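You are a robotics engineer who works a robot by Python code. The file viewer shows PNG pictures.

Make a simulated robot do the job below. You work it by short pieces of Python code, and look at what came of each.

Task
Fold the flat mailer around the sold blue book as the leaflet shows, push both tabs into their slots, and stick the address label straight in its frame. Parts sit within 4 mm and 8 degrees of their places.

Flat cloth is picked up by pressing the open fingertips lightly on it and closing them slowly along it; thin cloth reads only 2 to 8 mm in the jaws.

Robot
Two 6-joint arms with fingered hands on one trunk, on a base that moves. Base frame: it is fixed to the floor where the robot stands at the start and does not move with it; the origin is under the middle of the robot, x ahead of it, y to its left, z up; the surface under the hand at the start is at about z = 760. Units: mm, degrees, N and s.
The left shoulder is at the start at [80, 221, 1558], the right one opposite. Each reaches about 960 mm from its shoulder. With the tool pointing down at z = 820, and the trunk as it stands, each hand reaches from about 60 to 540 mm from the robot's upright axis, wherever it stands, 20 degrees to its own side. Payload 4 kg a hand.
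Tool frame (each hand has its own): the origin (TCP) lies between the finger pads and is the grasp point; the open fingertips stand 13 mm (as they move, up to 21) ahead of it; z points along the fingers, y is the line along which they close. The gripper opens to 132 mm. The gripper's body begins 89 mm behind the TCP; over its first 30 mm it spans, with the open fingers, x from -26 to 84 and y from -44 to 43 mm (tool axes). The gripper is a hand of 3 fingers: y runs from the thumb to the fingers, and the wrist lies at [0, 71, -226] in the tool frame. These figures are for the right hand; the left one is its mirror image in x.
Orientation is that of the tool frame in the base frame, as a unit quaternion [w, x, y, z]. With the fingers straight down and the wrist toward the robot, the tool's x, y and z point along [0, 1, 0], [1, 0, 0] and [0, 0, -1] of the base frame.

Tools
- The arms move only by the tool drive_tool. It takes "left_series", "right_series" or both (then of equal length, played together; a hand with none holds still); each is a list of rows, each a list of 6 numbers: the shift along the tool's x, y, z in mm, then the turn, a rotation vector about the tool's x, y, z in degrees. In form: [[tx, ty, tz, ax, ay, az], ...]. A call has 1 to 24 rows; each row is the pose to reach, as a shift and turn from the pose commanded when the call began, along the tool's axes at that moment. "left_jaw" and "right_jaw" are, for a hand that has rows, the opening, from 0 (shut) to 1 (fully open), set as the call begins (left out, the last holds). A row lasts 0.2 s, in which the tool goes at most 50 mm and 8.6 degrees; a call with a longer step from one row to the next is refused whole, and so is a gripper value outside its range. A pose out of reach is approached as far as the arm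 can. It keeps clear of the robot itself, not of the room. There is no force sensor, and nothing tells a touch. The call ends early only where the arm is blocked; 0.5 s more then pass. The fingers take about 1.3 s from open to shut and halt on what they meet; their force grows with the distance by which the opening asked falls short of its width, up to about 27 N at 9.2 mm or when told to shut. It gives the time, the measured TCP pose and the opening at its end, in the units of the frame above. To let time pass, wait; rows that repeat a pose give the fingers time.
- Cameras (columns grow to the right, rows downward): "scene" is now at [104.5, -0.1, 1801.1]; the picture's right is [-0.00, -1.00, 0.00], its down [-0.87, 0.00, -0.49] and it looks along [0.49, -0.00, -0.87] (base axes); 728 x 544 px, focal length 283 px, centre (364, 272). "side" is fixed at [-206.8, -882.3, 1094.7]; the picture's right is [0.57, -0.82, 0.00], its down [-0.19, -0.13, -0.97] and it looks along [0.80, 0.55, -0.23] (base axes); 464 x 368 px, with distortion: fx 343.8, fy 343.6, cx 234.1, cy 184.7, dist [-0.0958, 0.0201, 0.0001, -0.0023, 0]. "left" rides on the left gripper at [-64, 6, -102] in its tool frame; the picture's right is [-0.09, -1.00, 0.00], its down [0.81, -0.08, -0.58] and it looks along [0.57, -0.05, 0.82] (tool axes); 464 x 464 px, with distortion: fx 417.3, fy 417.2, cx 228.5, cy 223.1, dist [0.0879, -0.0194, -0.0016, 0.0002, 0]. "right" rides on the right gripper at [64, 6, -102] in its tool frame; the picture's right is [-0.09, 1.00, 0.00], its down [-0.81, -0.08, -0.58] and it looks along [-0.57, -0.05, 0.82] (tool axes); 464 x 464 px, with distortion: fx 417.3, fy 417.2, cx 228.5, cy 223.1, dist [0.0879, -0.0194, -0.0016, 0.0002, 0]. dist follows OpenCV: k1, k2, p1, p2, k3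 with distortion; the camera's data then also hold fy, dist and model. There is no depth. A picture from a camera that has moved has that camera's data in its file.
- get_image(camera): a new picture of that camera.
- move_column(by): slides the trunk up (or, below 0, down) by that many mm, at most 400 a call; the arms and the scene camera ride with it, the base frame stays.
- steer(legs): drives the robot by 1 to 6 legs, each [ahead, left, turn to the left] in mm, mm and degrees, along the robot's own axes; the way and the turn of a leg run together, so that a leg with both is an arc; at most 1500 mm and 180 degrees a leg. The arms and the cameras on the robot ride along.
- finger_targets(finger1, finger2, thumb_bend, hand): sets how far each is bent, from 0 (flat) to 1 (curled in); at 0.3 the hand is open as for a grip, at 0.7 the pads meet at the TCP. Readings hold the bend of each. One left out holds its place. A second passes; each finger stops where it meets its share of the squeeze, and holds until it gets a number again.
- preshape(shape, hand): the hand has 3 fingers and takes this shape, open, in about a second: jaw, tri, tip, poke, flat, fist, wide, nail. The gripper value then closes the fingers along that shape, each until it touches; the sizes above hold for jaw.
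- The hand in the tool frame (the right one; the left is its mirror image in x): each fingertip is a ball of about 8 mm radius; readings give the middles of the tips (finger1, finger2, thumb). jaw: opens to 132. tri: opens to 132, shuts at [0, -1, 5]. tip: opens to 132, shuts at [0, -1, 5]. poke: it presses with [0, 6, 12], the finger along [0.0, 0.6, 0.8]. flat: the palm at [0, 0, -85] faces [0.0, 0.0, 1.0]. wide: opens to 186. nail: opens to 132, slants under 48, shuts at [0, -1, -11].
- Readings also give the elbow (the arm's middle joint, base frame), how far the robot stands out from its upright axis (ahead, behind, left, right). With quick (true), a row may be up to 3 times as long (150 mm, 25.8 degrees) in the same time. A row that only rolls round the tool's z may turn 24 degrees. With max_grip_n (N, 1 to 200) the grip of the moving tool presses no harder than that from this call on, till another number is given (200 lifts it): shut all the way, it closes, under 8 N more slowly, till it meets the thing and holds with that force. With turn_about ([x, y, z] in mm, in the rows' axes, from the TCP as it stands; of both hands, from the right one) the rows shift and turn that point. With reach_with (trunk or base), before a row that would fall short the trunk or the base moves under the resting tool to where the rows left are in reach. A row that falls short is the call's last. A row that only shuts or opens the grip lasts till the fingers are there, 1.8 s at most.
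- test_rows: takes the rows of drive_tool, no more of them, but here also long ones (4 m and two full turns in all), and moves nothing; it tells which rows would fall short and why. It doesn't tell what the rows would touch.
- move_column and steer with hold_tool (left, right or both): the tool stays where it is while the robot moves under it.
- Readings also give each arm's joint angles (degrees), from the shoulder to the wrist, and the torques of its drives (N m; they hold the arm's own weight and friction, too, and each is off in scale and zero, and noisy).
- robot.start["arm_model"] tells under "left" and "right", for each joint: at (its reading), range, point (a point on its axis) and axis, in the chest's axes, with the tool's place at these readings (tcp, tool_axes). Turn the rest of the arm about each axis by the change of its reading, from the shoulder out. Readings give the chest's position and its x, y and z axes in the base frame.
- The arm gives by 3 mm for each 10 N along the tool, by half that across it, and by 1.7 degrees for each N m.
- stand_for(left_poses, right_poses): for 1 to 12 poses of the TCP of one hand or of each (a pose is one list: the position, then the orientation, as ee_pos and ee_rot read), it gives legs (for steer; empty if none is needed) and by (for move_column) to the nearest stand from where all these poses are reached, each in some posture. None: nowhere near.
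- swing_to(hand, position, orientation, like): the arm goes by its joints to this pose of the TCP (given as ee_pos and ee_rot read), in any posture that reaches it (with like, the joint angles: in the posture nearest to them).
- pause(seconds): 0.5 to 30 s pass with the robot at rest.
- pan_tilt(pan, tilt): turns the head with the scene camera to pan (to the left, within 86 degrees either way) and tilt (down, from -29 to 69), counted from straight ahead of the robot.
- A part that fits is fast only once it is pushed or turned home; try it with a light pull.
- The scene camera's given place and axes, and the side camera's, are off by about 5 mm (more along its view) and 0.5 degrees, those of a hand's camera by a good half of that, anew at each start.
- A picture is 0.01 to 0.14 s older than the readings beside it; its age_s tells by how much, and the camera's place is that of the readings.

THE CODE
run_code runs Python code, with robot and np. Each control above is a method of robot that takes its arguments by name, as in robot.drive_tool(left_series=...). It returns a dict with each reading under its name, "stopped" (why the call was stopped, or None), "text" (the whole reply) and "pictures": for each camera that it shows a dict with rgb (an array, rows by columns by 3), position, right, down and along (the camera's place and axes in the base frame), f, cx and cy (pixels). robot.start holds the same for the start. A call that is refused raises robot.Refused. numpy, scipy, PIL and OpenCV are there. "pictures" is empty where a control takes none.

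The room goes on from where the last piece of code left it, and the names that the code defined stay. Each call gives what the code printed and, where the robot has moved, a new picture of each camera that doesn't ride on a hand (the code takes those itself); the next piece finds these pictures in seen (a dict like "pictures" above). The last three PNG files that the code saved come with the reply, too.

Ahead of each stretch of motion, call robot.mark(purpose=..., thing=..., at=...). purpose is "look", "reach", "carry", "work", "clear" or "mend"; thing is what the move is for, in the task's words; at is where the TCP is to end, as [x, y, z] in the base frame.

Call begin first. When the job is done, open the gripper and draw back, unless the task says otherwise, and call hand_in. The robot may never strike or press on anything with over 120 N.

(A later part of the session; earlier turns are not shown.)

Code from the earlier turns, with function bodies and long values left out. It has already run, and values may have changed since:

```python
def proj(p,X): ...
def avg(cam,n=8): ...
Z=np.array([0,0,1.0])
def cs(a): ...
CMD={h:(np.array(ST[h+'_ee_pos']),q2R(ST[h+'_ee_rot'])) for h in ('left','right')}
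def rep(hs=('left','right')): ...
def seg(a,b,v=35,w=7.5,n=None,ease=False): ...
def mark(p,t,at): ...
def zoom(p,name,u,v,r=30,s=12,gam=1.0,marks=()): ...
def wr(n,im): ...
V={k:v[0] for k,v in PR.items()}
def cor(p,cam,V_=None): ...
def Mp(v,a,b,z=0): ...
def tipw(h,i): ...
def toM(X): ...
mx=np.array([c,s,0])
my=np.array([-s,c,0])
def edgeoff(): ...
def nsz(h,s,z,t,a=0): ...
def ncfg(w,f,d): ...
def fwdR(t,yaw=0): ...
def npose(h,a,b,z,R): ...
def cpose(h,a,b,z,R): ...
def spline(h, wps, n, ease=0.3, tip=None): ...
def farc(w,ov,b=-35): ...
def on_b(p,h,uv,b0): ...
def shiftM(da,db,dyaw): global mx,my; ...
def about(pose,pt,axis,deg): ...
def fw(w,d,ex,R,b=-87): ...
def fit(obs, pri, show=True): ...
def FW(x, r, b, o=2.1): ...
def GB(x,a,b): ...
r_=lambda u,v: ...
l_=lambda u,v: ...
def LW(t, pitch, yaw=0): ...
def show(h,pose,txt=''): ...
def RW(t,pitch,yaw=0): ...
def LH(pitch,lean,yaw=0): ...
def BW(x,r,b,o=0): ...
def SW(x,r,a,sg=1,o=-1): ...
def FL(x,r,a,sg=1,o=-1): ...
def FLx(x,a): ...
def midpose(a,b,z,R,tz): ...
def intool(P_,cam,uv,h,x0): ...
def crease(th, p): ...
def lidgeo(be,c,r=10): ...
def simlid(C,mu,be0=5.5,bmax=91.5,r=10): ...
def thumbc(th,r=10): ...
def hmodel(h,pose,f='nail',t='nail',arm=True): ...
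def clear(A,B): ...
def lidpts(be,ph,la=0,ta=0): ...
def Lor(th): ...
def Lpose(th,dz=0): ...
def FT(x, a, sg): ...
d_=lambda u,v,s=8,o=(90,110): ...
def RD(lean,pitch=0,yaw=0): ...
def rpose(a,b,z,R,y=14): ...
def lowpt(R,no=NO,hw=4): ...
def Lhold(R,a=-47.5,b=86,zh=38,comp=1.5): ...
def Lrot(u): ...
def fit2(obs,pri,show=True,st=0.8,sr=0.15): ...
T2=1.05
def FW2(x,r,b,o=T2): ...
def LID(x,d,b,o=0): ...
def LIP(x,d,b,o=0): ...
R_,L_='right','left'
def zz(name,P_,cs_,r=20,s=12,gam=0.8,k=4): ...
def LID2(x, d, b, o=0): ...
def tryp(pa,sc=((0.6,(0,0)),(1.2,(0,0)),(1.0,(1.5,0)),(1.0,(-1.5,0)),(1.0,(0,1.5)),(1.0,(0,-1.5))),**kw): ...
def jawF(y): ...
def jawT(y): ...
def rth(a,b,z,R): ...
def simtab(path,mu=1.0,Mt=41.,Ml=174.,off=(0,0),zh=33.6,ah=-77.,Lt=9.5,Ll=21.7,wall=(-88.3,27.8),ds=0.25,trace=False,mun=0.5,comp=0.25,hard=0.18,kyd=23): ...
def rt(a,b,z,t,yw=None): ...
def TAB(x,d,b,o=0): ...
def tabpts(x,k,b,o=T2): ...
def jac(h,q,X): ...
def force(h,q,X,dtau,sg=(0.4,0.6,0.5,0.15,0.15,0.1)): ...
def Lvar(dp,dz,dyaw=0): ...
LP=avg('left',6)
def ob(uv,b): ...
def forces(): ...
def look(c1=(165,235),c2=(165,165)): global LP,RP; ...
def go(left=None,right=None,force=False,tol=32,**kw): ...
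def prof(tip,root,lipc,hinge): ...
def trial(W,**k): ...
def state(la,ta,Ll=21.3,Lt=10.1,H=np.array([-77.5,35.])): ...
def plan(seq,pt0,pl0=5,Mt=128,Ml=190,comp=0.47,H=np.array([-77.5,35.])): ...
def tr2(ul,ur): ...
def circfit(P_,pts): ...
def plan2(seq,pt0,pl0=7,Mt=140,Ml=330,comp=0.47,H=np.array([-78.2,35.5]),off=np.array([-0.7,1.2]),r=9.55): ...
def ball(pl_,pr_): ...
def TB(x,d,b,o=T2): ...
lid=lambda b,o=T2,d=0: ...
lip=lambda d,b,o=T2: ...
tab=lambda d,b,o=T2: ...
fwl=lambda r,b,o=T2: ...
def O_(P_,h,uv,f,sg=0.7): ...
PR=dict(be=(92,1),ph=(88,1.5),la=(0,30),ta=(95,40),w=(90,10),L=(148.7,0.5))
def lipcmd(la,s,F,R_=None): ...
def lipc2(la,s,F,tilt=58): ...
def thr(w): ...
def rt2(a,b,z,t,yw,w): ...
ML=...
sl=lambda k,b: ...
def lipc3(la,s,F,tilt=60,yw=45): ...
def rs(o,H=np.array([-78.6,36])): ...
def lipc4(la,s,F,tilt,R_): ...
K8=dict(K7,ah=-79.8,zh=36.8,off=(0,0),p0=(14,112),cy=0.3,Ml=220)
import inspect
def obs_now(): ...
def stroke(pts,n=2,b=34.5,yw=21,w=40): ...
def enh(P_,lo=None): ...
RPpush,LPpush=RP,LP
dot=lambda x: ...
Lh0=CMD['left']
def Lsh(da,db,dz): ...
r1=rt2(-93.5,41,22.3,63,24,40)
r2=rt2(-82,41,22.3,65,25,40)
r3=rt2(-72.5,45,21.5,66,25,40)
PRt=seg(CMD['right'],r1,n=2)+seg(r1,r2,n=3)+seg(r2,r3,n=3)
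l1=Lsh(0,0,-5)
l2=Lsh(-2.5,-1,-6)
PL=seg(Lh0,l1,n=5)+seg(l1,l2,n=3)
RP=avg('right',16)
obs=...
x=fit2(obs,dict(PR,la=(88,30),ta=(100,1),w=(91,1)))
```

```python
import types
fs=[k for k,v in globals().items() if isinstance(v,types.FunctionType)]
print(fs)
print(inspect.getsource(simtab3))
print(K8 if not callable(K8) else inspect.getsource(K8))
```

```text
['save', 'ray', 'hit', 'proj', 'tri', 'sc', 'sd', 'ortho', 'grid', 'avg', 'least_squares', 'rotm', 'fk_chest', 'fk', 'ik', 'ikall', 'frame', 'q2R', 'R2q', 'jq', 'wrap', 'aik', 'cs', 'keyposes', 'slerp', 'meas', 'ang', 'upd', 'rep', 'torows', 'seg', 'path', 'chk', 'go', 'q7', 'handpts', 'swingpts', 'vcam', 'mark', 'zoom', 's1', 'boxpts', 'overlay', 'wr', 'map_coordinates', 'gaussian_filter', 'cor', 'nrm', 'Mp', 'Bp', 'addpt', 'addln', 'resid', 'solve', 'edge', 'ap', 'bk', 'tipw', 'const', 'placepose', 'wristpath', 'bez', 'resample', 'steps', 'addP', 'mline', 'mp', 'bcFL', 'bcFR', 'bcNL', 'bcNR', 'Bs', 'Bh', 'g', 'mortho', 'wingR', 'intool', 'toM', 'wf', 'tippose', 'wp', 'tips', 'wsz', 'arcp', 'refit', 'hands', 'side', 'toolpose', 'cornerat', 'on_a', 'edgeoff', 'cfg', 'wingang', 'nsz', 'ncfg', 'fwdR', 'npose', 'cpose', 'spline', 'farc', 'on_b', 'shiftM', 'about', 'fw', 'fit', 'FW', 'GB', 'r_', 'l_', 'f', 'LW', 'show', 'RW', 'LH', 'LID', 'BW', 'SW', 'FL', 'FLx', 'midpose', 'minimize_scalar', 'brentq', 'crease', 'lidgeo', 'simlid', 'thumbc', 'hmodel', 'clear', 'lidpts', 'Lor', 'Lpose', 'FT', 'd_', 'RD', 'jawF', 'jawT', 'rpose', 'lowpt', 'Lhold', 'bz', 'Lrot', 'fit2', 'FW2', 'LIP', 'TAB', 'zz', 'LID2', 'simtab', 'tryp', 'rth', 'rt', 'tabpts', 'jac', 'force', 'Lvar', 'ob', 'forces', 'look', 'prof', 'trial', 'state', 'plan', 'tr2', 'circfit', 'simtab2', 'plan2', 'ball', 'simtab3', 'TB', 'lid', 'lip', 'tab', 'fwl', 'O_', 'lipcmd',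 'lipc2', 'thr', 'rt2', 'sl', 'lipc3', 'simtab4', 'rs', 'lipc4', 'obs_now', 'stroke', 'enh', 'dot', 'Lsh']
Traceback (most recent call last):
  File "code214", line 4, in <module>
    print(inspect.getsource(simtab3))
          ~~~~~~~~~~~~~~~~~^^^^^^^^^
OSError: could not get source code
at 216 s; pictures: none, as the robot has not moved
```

```python
shiftM(4.0,3.9,3.0)
print('thumb',toM(tipw('right',2)),'cmd',toM(CMD['right'][0]+CMD['right'][1]@thr(40)))
wps=[rt2(-90,38,21,64,22,40),rt2(-101,30,18,61,24,40),rt2(-103,14,12,58,26,40),rt2(-100,3,10.5,56,27,40)]
P=spline('right',wps,8,0.3,thr(40))
for p in P: 
    S=hmodel('right',p,jawF(28),jawT(28));print(toM(p[0]+p[1]@thr(40)),clear(S,ML),min((round(s[1][2]-s[2]-761,1),s[0]) for s in S))
l3=(Lh0[0]+Z*0,Lh0[1])
mark('mend','tabs of the mailer',P[-1][0])
go(left=seg(CMD['left'],l3,n=4),right=P,tol=40)
look((195,205),(165,165));rep();forces();print(toM(tipw('right',2)),[toM(tipw('left',i)) for i in (0,2)])
```

```text
thumb [-87.5  38.9  19.7] cmd [-73.9  45.   21.3]
[-79.8  42.9  21.2] (17, 'cam', 'f+12.2') (np.float64(11.9), 't.0')
[-86.4  39.8  21. ] (22, 'cam', 'f+12.2') (np.float64(12.5), 't.0')
[-93.6  36.   20.3] (28, 'cam', 'f+12.2') (np.float64(12.7), 't.1')
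[-100.2   31.1   18.2] (34, 'f+12.2', 'f-12.1') (np.float64(11.1), 't.2')
[-101.9   23.7   15.3] (38, 'f+12.2', 'f-12.1') (np.float64(8.1), 't.2')
[-102.6   15.8   12.2] (41, 'f+12.2', 't.2') (np.float64(5.0), 't.2')
[-101.9    8.9   10.9] (43, 'f+12.2', 't.2') (np.float64(3.7), 't.2')
[-99.7   3.   10.3] (46, 'f+12.2', 't.2') (np.float64(3.0), 't.2')
left t 218.3 p [499.5  56.7 795.6] err [ 6.4  1.4 17.6] ang 2.5 w 23.4 q [ -15.7  -11.9  111.4    5.5  -64.  -149. ] 
   tau [  0.6 -10.2  -8.   -1.1  -3.3  -0.4] bend [0.72, 0.05, 0.48] tips [[-12.0, 5.1, 2.9], [12.9, 99.1, -9.4], [0.4, -22.2, -21.5]]
right t 218.3 p [504.3 -17.4 799.6] err [0.7 1.5 0.3] ang 0.2 w 40.7 q [-24.2 -20.  113.1   5.2 -77.8 -18.9] 
   tau [0.3 3.4 7.5 0.1 0.2 0.1] bend [0.58, 0.58, 0.57] tips [[12.2, 27.9, 5.4], [-11.4, 28.1, 5.5], [-0.7, -29.1, 4.1]]
force on the hand (a,b,z) [ 1.2 -0.1 -0.7] resid [ 0.1 -1.9  0.   0.1  0.3  0. ]
force on the hand (a,b,z) [ 5.  -0.3 34.9] resid [-0.6  1.  -0.1 -0.2 -0.2  0.1]
[-98.8   3.3  10.1] [array([-77.2,  93.3,  26.3]), array([-46.2,  86.2,  48.3])]
at 218 s; pictures: scene, side, a.png, b.png
```

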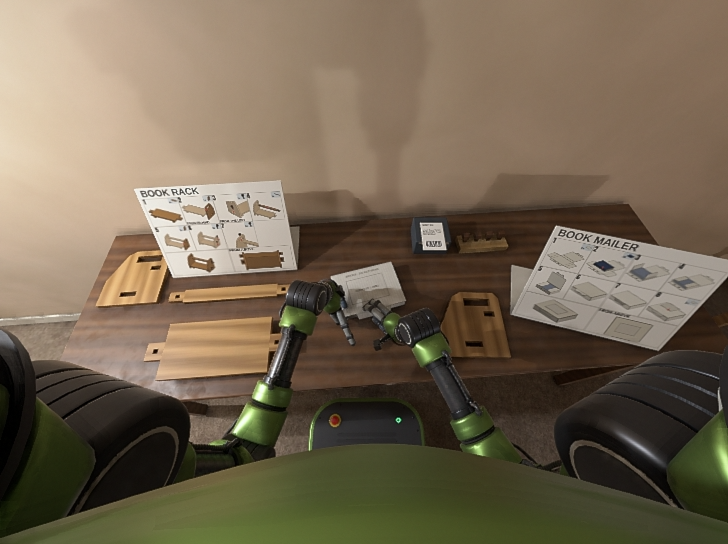

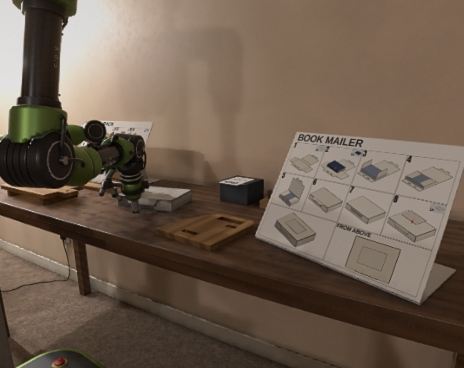

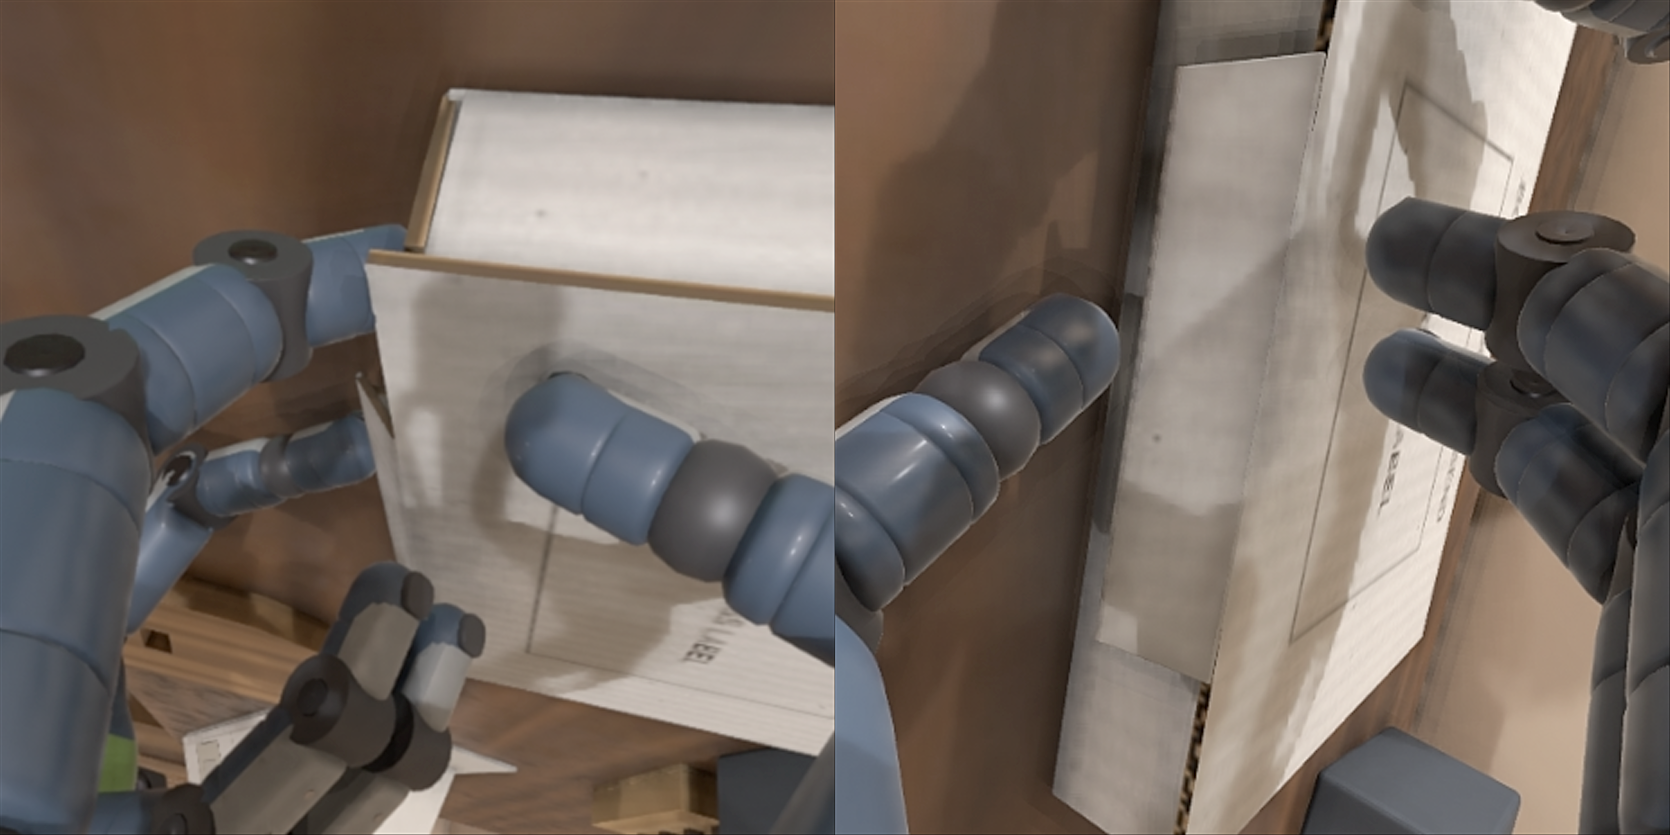

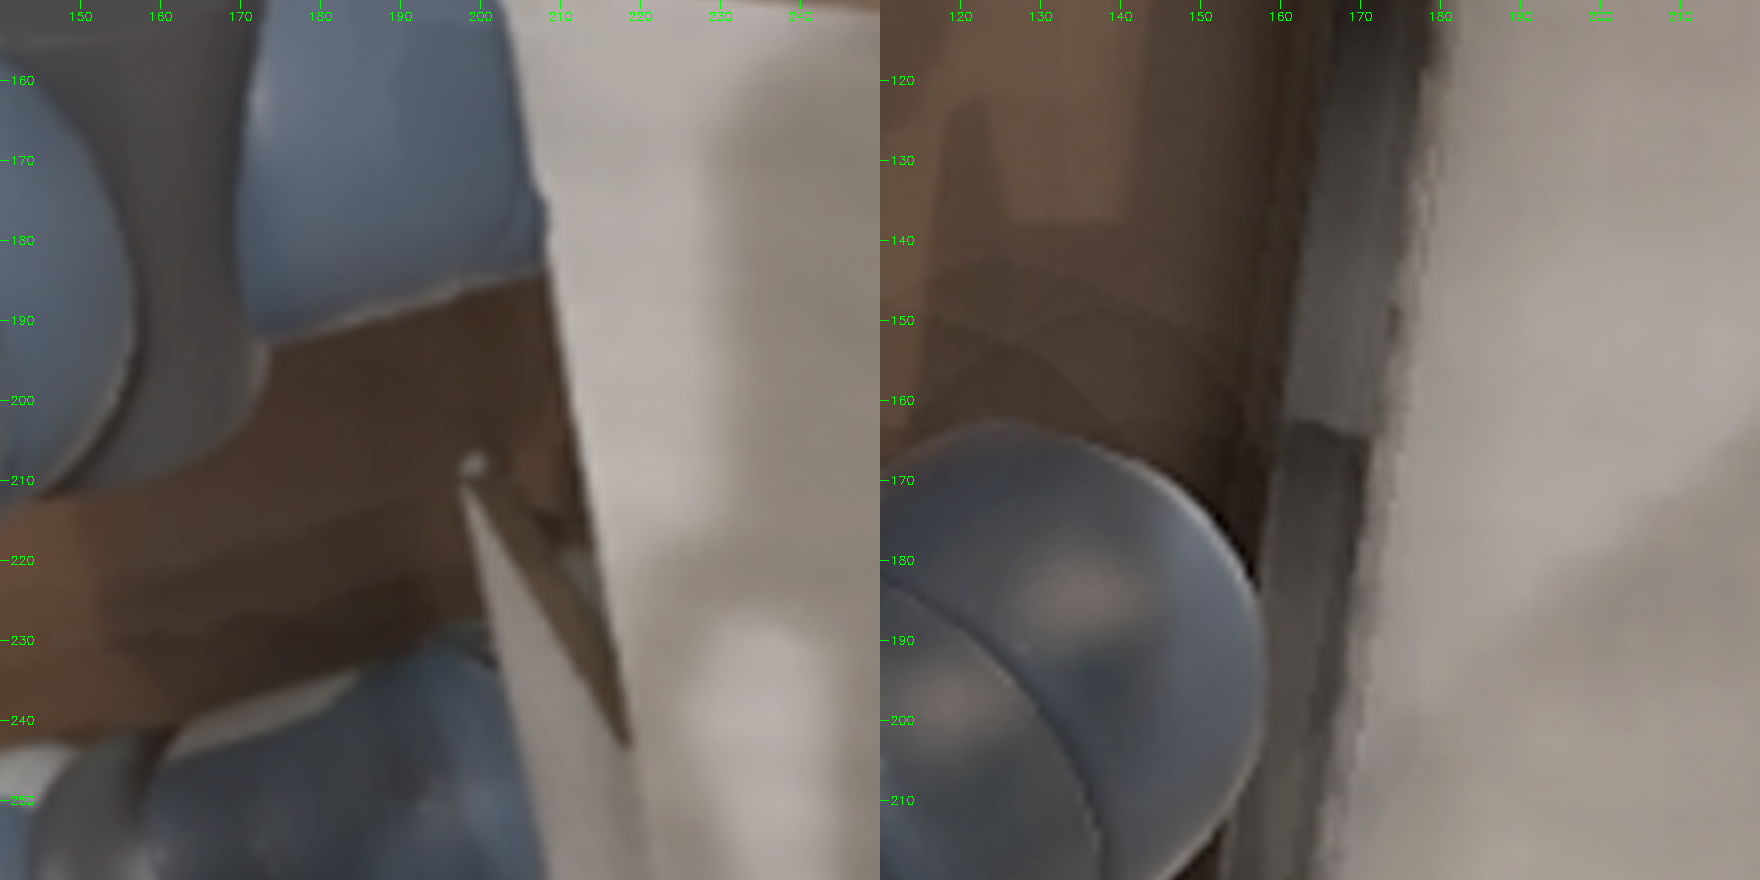

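```python
LP=avg('left',24)
wr('a.png',np.hstack([zoom(LP,None,207,220,18,24,0.6),zoom(enh(LP),None,207,220,18,24,1.0)]))
zz('b.png',RP,[(191,37),(271,30),(147,356),(208,379),(121,441),(327,354),(253,357),(317,47)],r=14,s=16)
zz('c.png',LP,[(218,243),(205,144),(251,52),(232,138)],r=14,s=16)
```

```text
at 218 s; pictures: a.png, b.png, c.png
```

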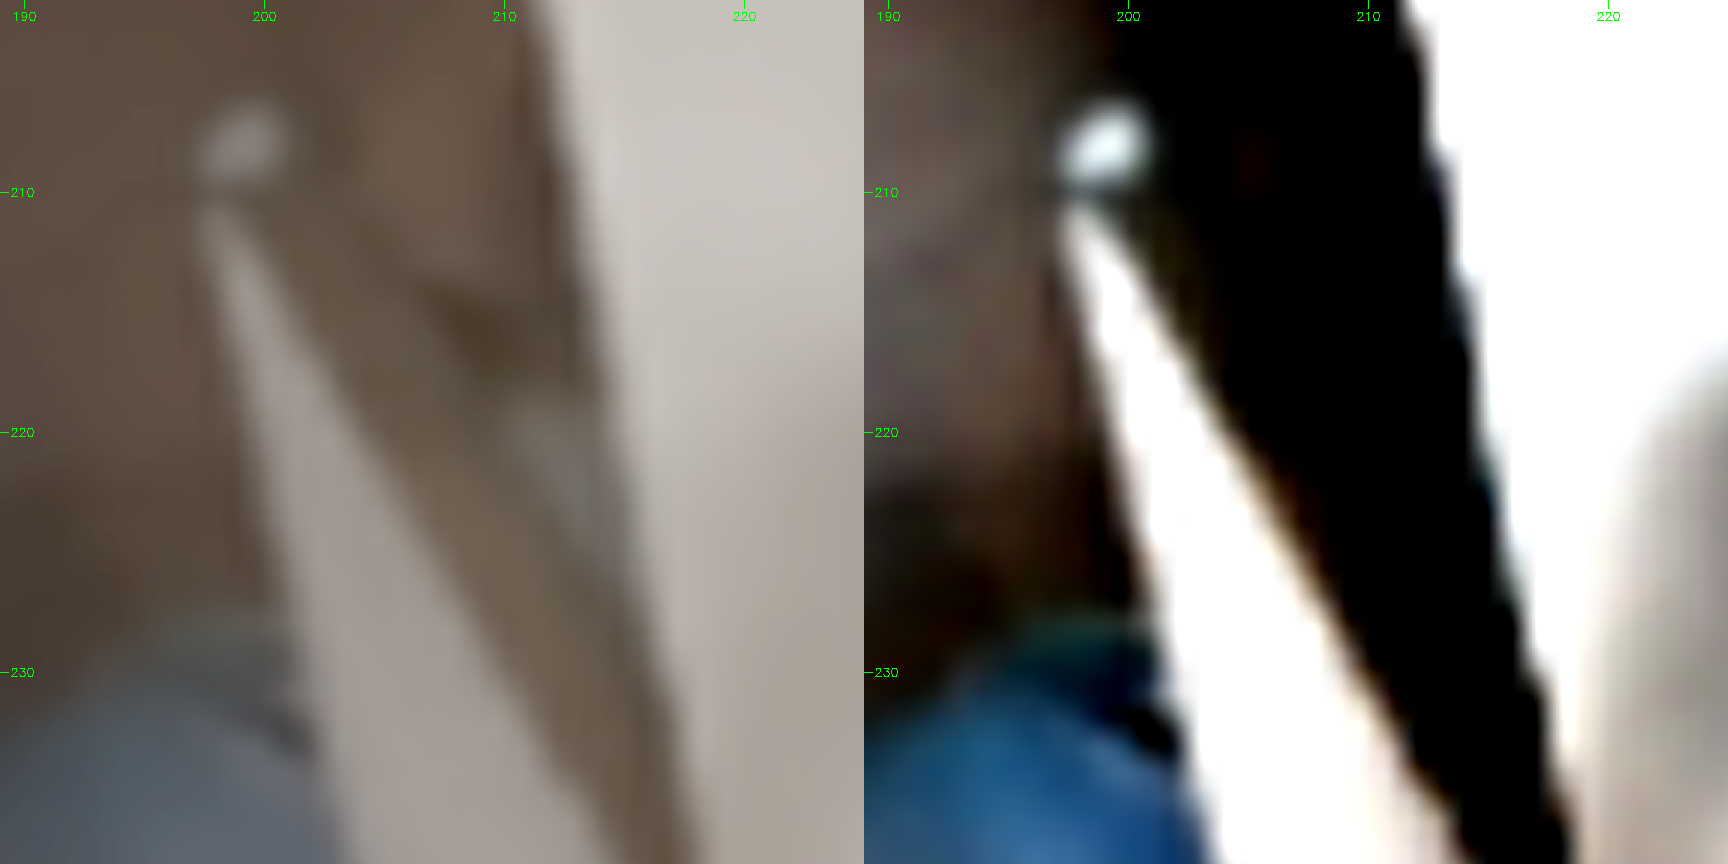

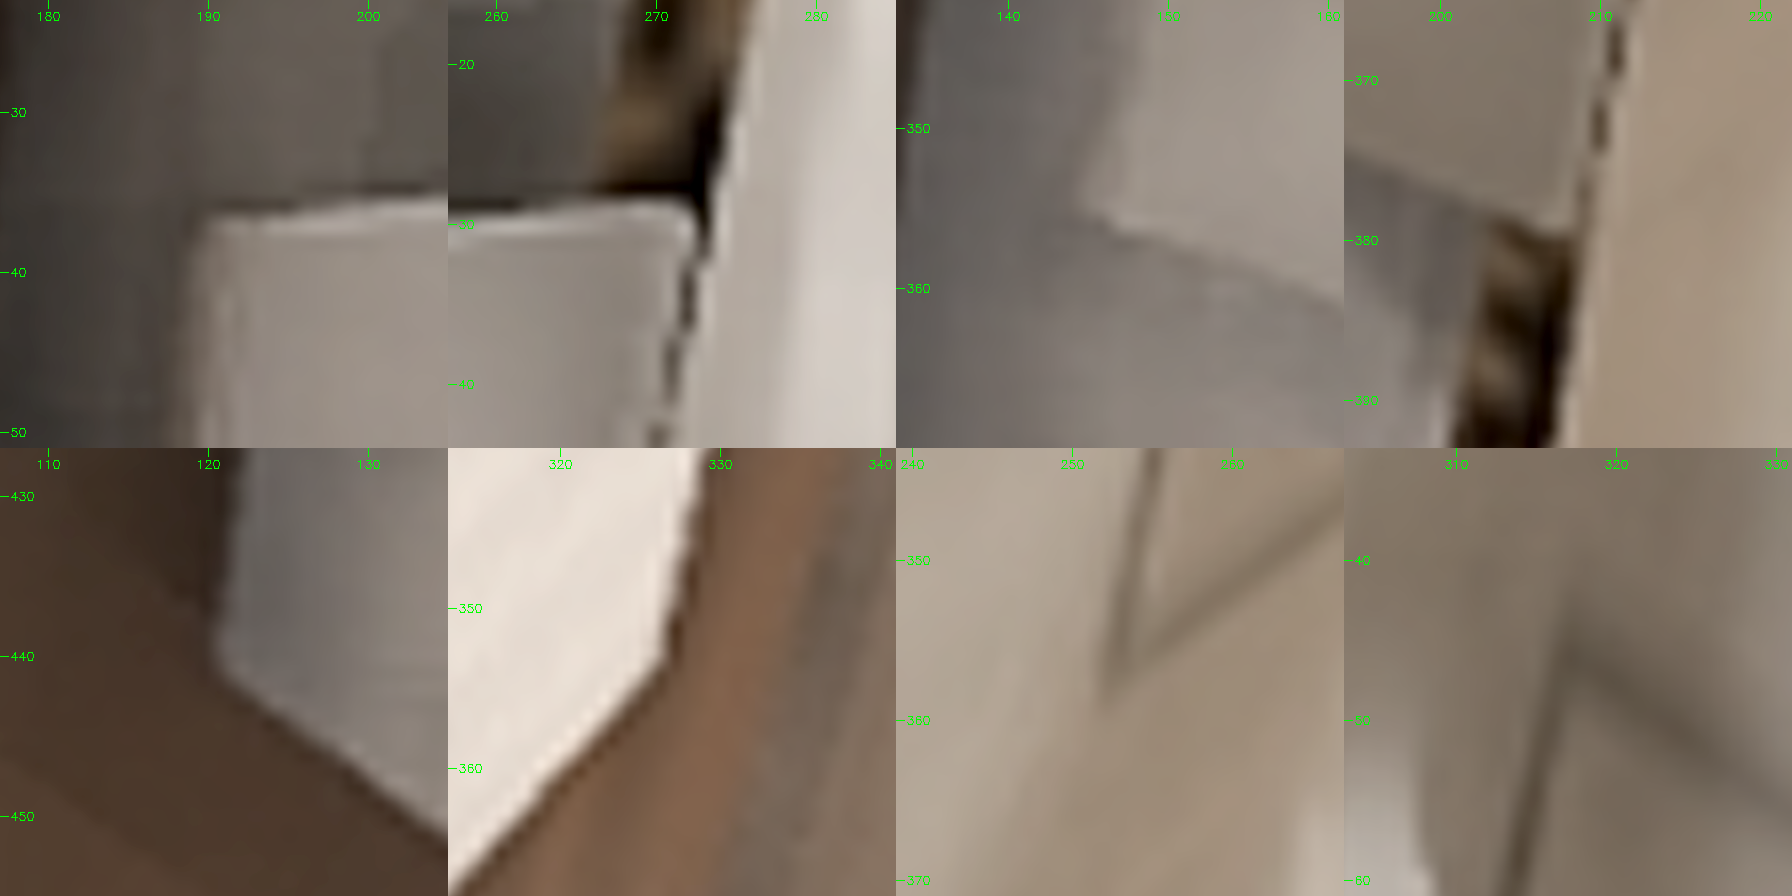

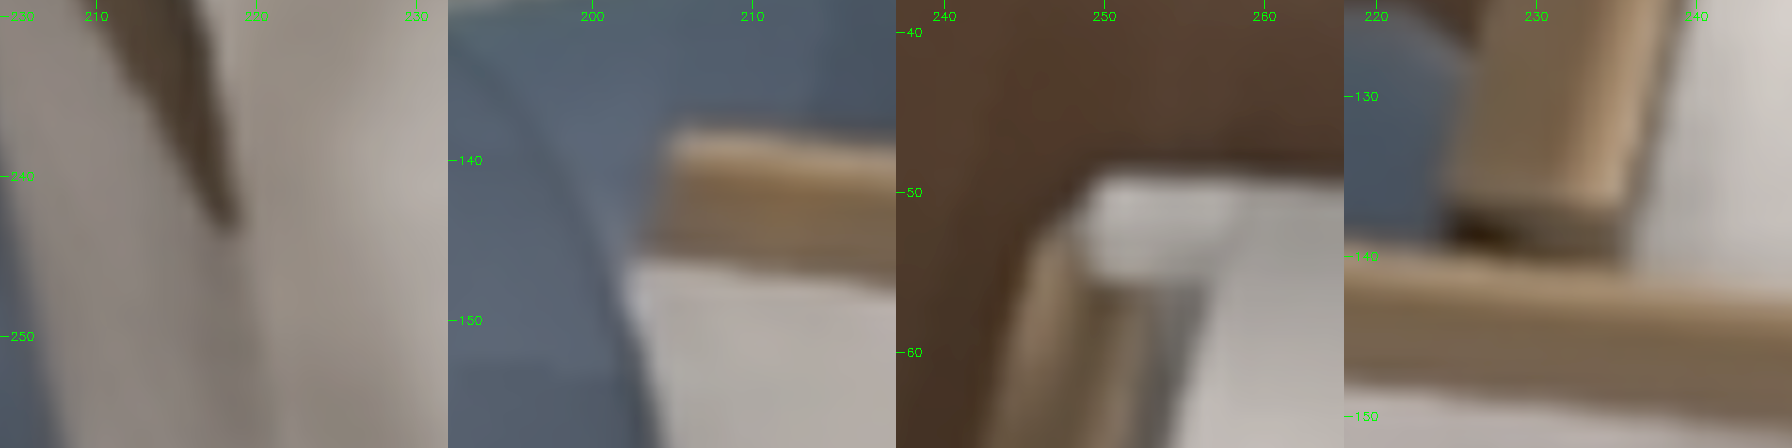

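```python
obs=[O_(LP,L_,(202.6,146.3),lid(105.5)),O_(LP,L_,(219.3,243.8),lid(56.2)),O_(LP,L_,(197.7,210.3),lip(20.8,50.5)),
 O_(RP,R_,(273.5,28.7),lid(56.2)),O_(RP,R_,(208.7,380),lid(-56.2)),O_(RP,R_,(326.5,353),lambda x:LID(x,0,-105.5,T2),1.2),
 O_(RP,R_,(190.5,36.8),lip(20.8,50.5),1),O_(RP,R_,(146,355.6),lip(20.8,-50.5),1),O_(RP,R_,(120.7,440.7),fwl(0,-105.5),1.5)]
x=fit2(obs,dict(PR,la=(55,30),ta=(100,1),w=(91,1)));xr=x
def Wm(x,X):
    c,s=cs(x['dy']);return Mp(V,x['da']+X[0]*c-X[1]*s,x['db']+X[0]*s+X[1]*c,X[2]+x['dz'])
q=cor(LP,'left')
off=np.array([197.7,210.3])-proj(q,Wm(x,LIP(x,20.8,50.5,T2))[None])[0];print(off)
ims=[]
for ta in (85,100,115,130):
    y=dict(x,ta=ta);m=[]
    for o in (T2,-T2):
        for d in np.linspace(0,10.1,6): m.append(proj(q,Wm(y,TB(y,d,45.4-2.3*d/10.1,o))[None])[0]+off)
    ims.append(zoom(LP,None,211,218,14,16,0.6,m))
wr('a.png',np.hstack(ims))
```

```text
da=1.4(0.9) db=-1.0(0.9) dy=0.1(0.2) dz=-0.2(0.3) be=92.0(0.7) ph=88.3(0.8) la=54.2(1.0) ta=100.0(1.0) w=91.0(1.0) L=148.7(0.5) 
 res [1.6, 2.7, 1.0, 1.2, 0.8, 0.6, 2.4, 1.5, 1.0] 
 cam [0.3, 1.0, 0.8, 0.1, -0.1, 0.0, -0.3, -0.9, 0.4, 0.2, 0.0, 0.0]
[-2.  -1.8]
at 218 s; pictures: a.png
```

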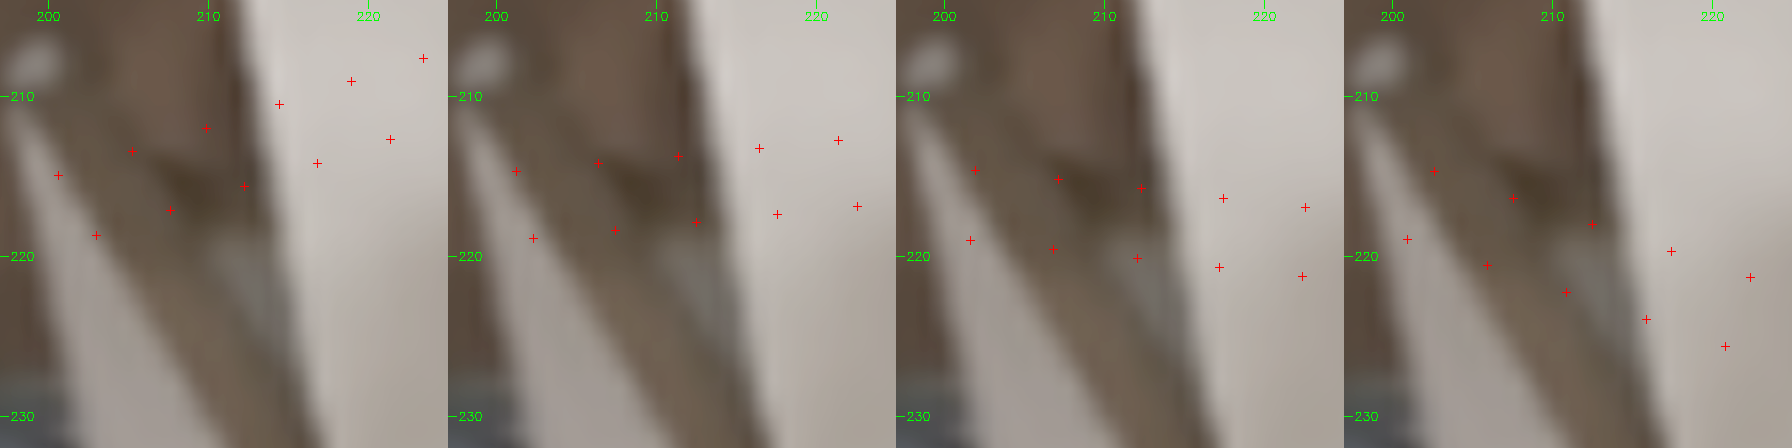

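```python
shiftM(1.0,-0.7,0.1)
wps=[rt2(-85,4,9.7,58,27,40),rt2(-85.5,4.5,14.5,59,29,40),rt2(-88,5.5,20,60,33,40),rt2(-89.5,7,25,61,38,40),rt2(-89.5,9,29,62,42,40)]
P=seg(CMD['right'],wps[0],n=3)
for i in range(4): P+=seg(wps[i],wps[i+1],n=2)
print([clear(hmodel('right',p,jawF(28),jawT(28)),ML)[0] for p in P])
mark('mend','lip with the tabs',P[-1][0])
go(right=P)
look((185,230),(165,165));rep(('right',));forces();print(toM(tipw('right',2)))
```

```text
[43, 41, 39, 40, 41, 43, 44, 45, 47, 48, 49]
right t 221.0 p [510.4 -11.1 817.8] err [ 1.1  0.  -1.2] ang 0.3 w 39.0 q [-15.3 -18.2 112.   15.1 -77.5 -43.2] 
   tau [-0.4  4.8  9.3  1.   0.6  0. ] bend [0.58, 0.58, 0.59] tips [[12.2, 27.9, 5.4], [-11.4, 28.1, 5.5], [0.5, -28.1, 4.5]]
force on the hand (a,b,z) [ 1.2 -2.  -4.7] resid [ 0.2 -2.  -0.   0.2  0.3  0.1]
force on the hand (a,b,z) [ 4.   0.7 36.3] resid [-0.3  1.3 -0.3 -0.  -0.2 -0.1]
[-88.3   9.4  27.8]
at 221 s; pictures: scene, side, a.png, b.png
```

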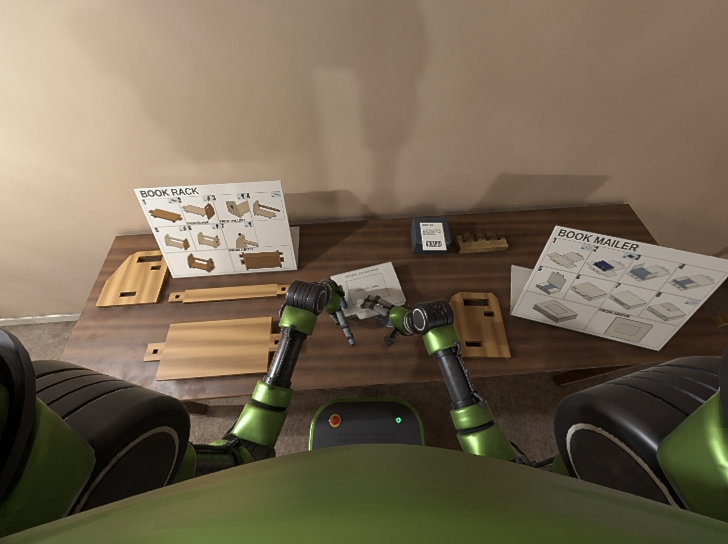

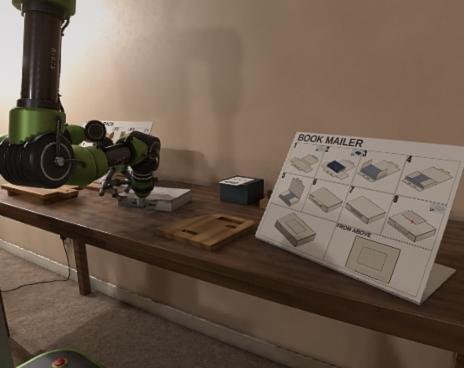

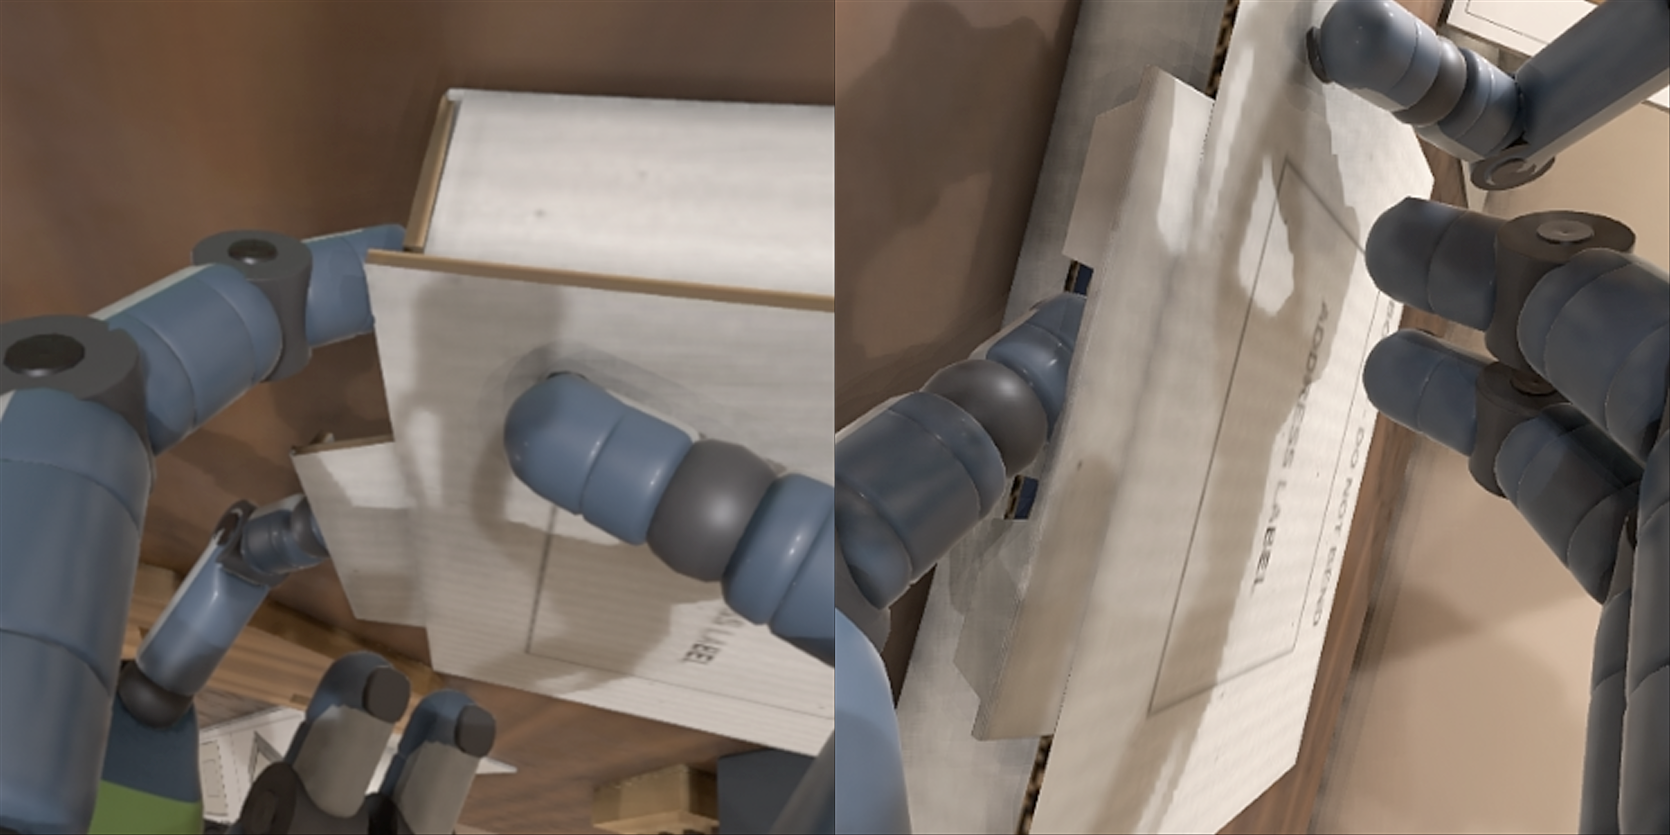

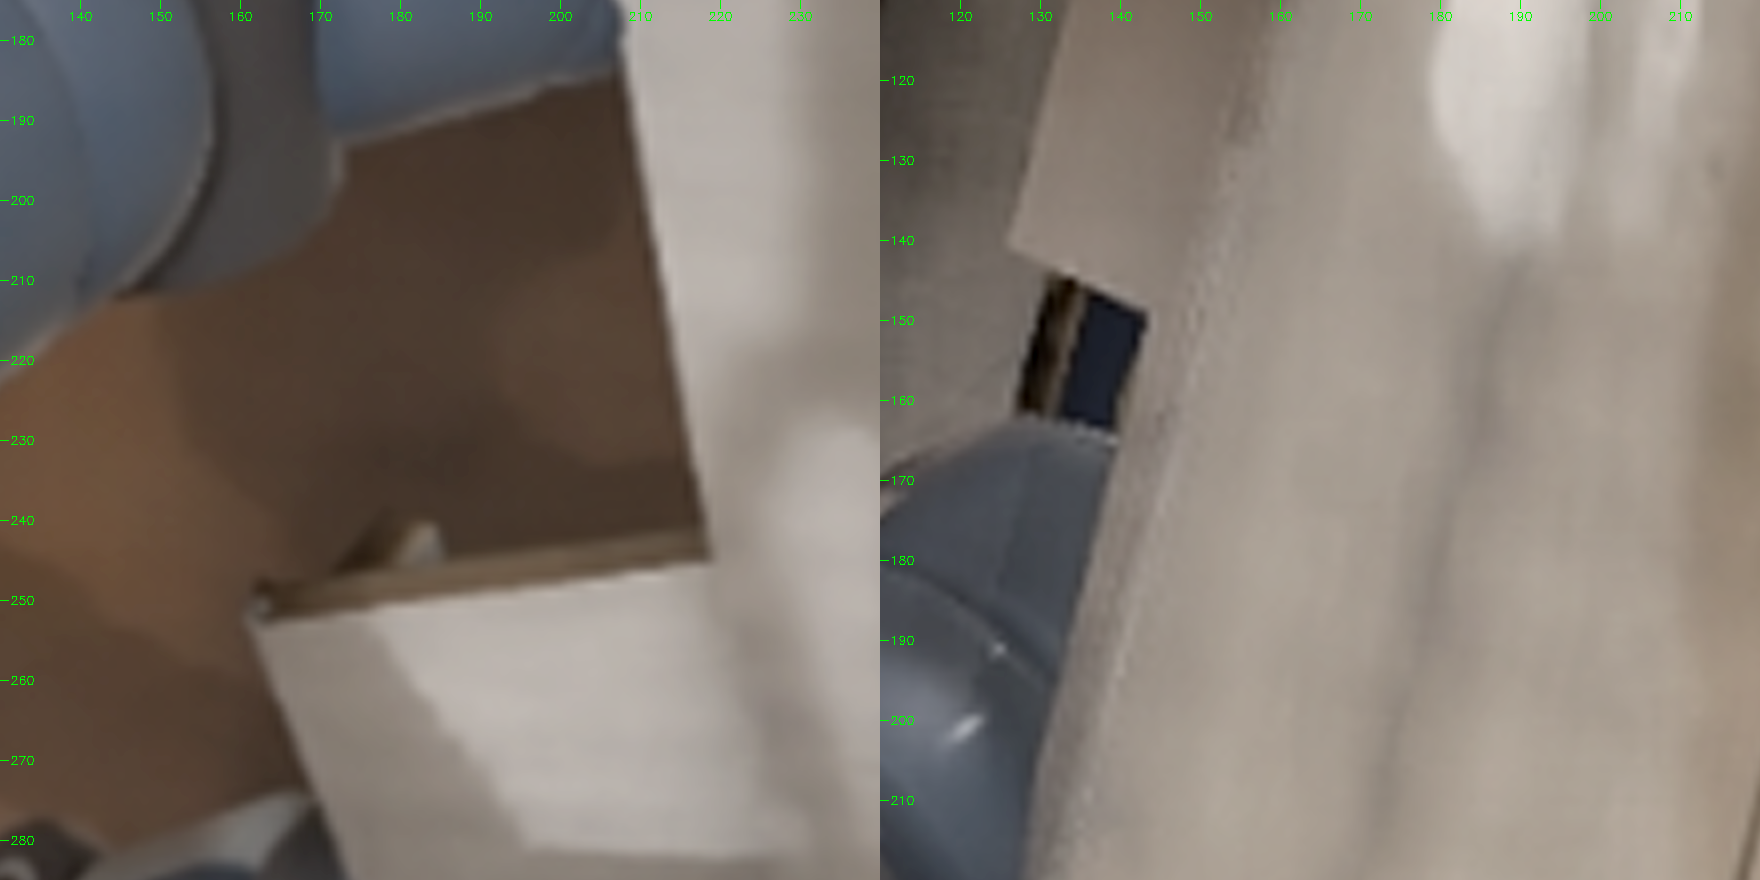

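```python
LP=avg('left',12)
zz('a.png',LP,[(174,246),(218,244),(205,144),(240,372),(197,342),(251,52),(236,348),(232,138)],r=14,s=16,gam=0.65)
zz('b.png',RP,[(145,66),(177,38),(210,55),(128,141),(66,366),(78,408),(102,267),(118,409)],r=14,s=16)
```

```text
at 221 s; pictures: a.png, b.png
```

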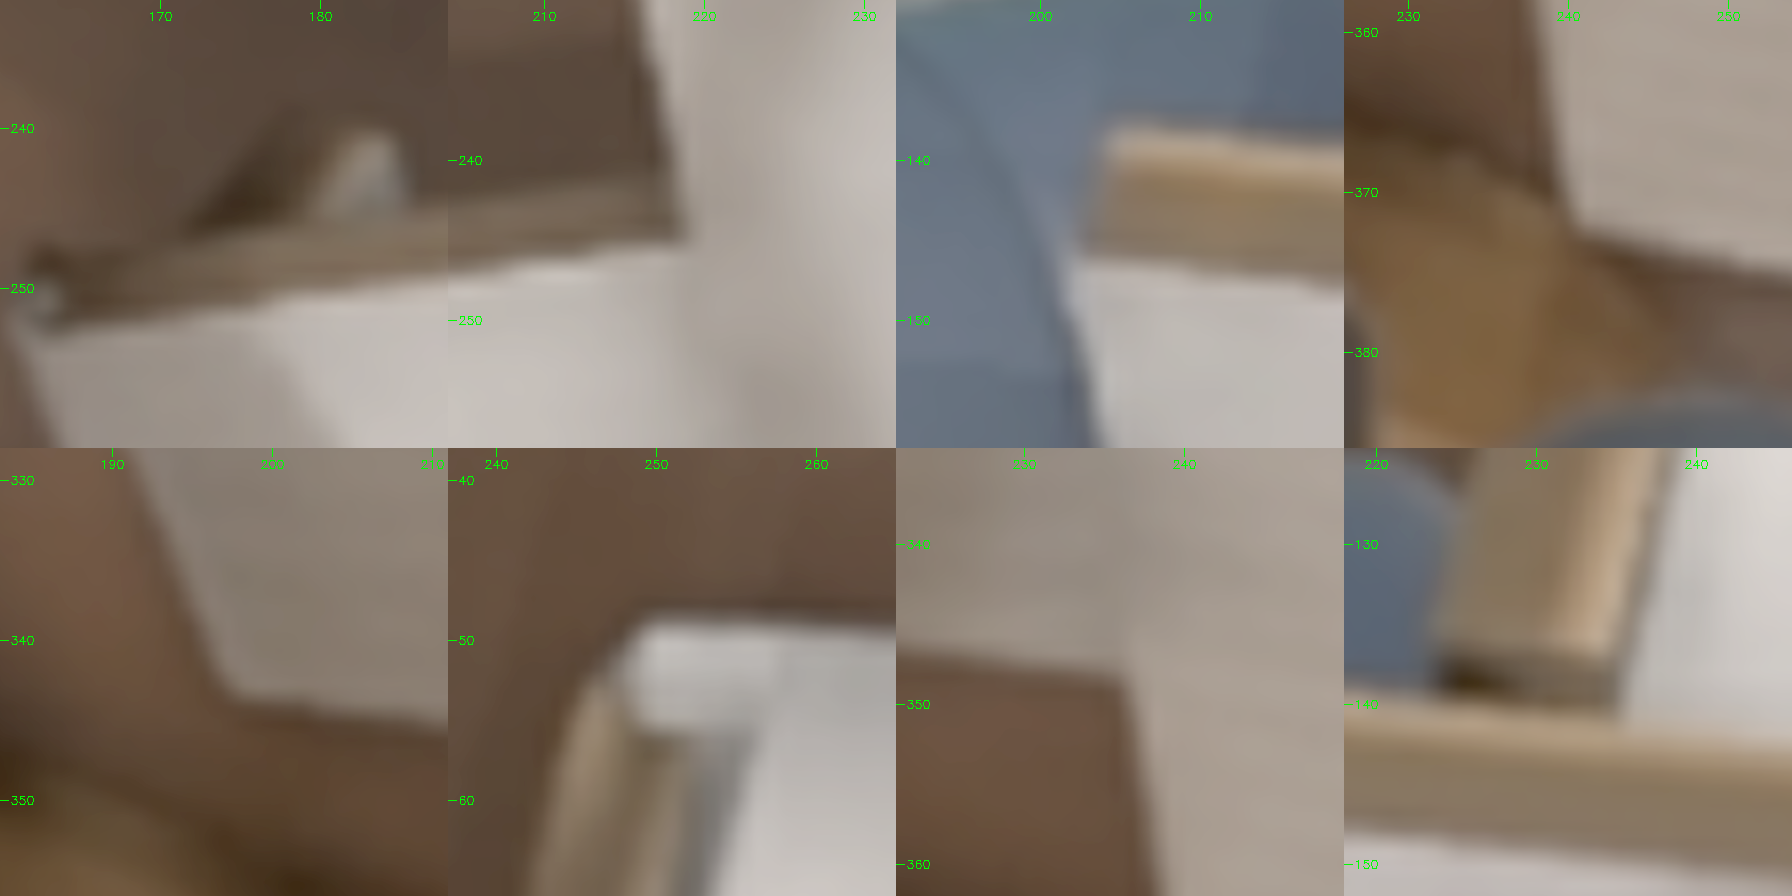

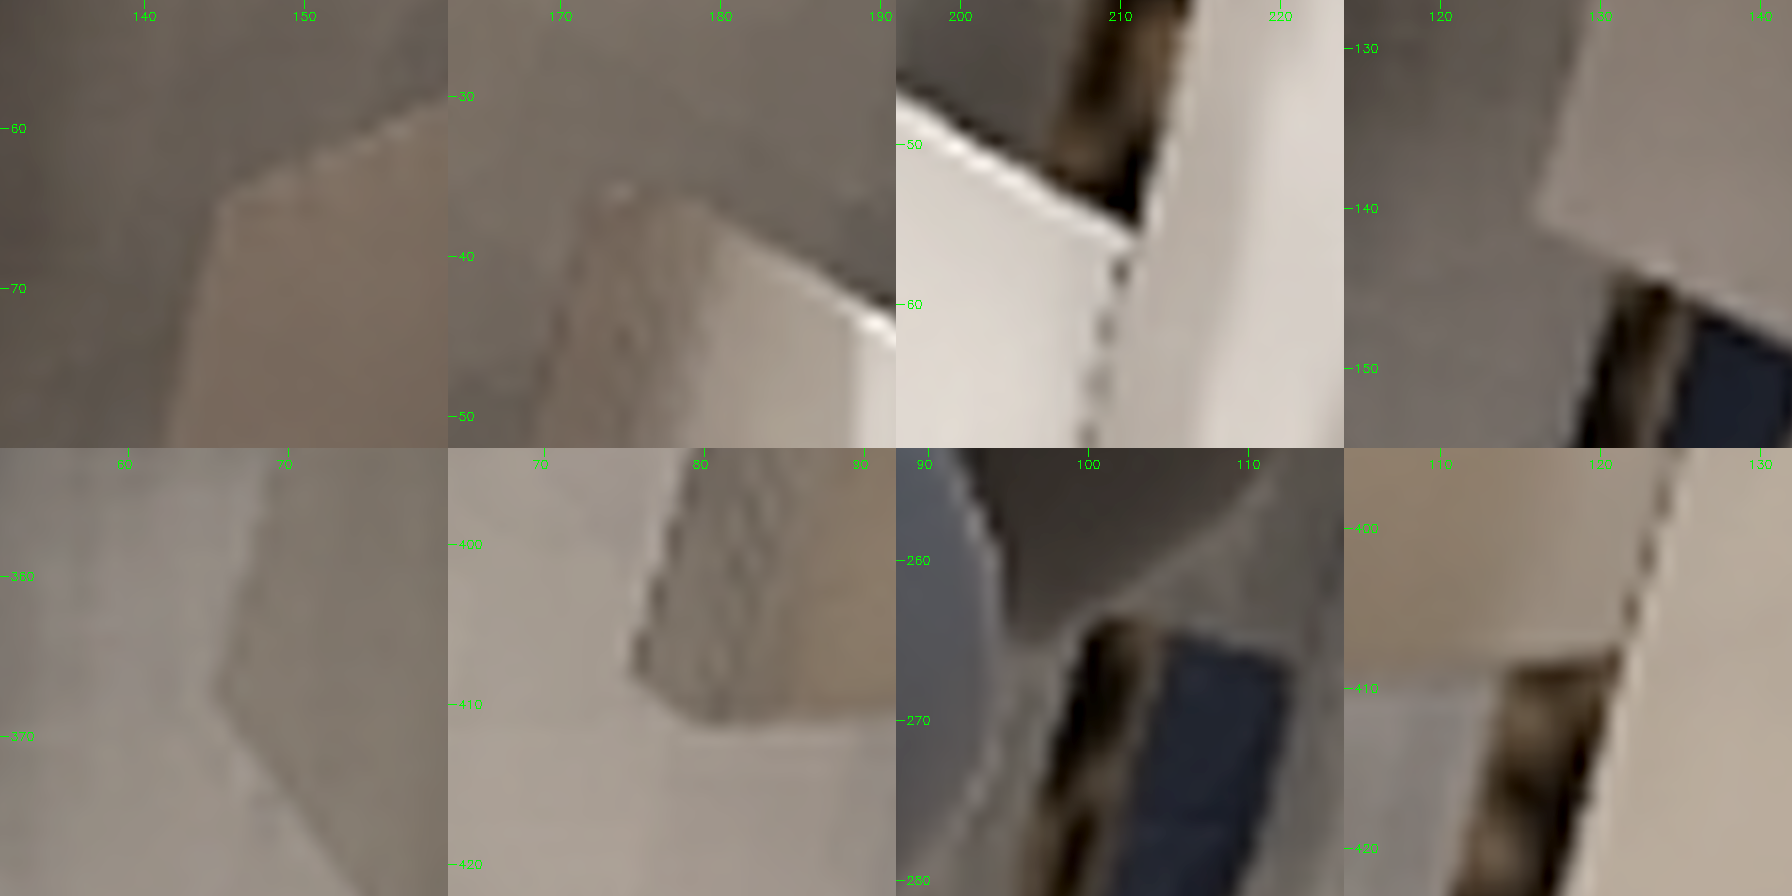

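```python
obs=[O_(LP,L_,(202.3,146.2),lid(105.5)),O_(LP,L_,(240.5,372.5),lid(-105.5)),O_(LP,L_,(219,245),lid(56.2)),O_(LP,L_,(236.4,348.4),lid(-56.2)),
 O_(LP,L_,(163,253),lip(20.8,50.5),1.2),O_(LP,L_,(198,343.5),lip(20.8,-50.5),1.2),
 O_(LP,L_,(178.3,238.5),tab(10.1,43.1),1),O_(LP,L_,(184,240.2),tab(10.1,43.1,-T2)),
 O_(RP,R_,(144.7,64.5),tab(10.1,43.1)),O_(RP,R_,(126,140.8),tab(10.1,20.7)),O_(RP,R_,(65.5,368),tab(10.1,-43.1),1.2),O_(RP,R_,(211.5,55.5),lid(56.2)),O_(RP,R_,(121.5,407.5),lid(-56.2)),
 O_(RP,R_,(178.5,36.7),lip(20.8,50.5),1.2),O_(RP,R_,(81,411.3),lip(20.8,-50.5),1.2),
 O_(RP,R_,(112.7,266.3),fwl(19.2,-17.1))]
x=fit2(obs,dict(PR,la=(-8,30),ta=(100,20),w=(91,1)))
print(LID(x,x['L'],0),TB(x,10.1,0,0))
```

```text
da=-0.8(0.9) db=0.4(0.7) dy=-0.3(0.2) dz=-0.3(0.3) be=91.1(0.8) ph=88.8(0.9) la=-7.0(0.7) ta=112.9(1.1) w=90.3(1.0) L=148.2(0.5) 
 res [1.7, 0.7, 2.9, 0.5, 0.5, 0.5, 1.3, 0.4, 0.3, 1.2, 1.4, 1.1, 0.7, 1.9, 1.7, 0.6] 
 cam [0.5, 0.7, 0.5, 0.1, -0.0, -0.0, -0.4, -0.7, 1.8, 0.0, -0.0, 0.0]
(np.float64(-76.43374855841857), 0, np.float64(36.30160766313389)) (np.float64(-94.32046415924451), 0, np.float64(29.145710085638363))
at 221 s; pictures: none, as the robot has not moved
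```

```python
wps=[rt2(-89.5,16,29.5,62,44,40),rt2(-92.5,20.5,30,62,45,40),rt2(-97,22,30.5,62,45,40)]
P=seg(CMD['right'],wps[0],n=2)+seg(wps[0],wps[1],n=2)+seg(wps[1],wps[2],n=2)
mark('mend','tabs of the mailer',P[-1][0])
go(right=P)
look((185,230),(165,165));rep(('right',));forces();print(toM(tipw('right',2)))
```

```text
right t 222.8 p [500.8  -1.6 821. ] err [ 2.6 -1.2  0.5] ang 0.4 w 39.3 q [-16.9 -18.4 112.5  15.2 -77.8 -44.8] 
   tau [-2.4  1.6  7.7  1.6 -0.5 -0.4] bend [0.58, 0.58, 0.58] tips [[12.2, 27.9, 5.4], [-11.4, 28.1, 5.5], [-0.2, -28.8, 4.3]]
force on the hand (a,b,z) [ 4.8 -6.2 -2.5] resid [ 0.2 -2.4  0.1  0.1  0.3  0.1]
force on the hand (a,b,z) [ 4.   1.6 36.2] resid [-0.6  1.1 -0.1 -0.1 -0.2 -0. ]
[-94.4  19.7  30.5]
at 223 s; pictures: scene, side, a.png, b.png
```

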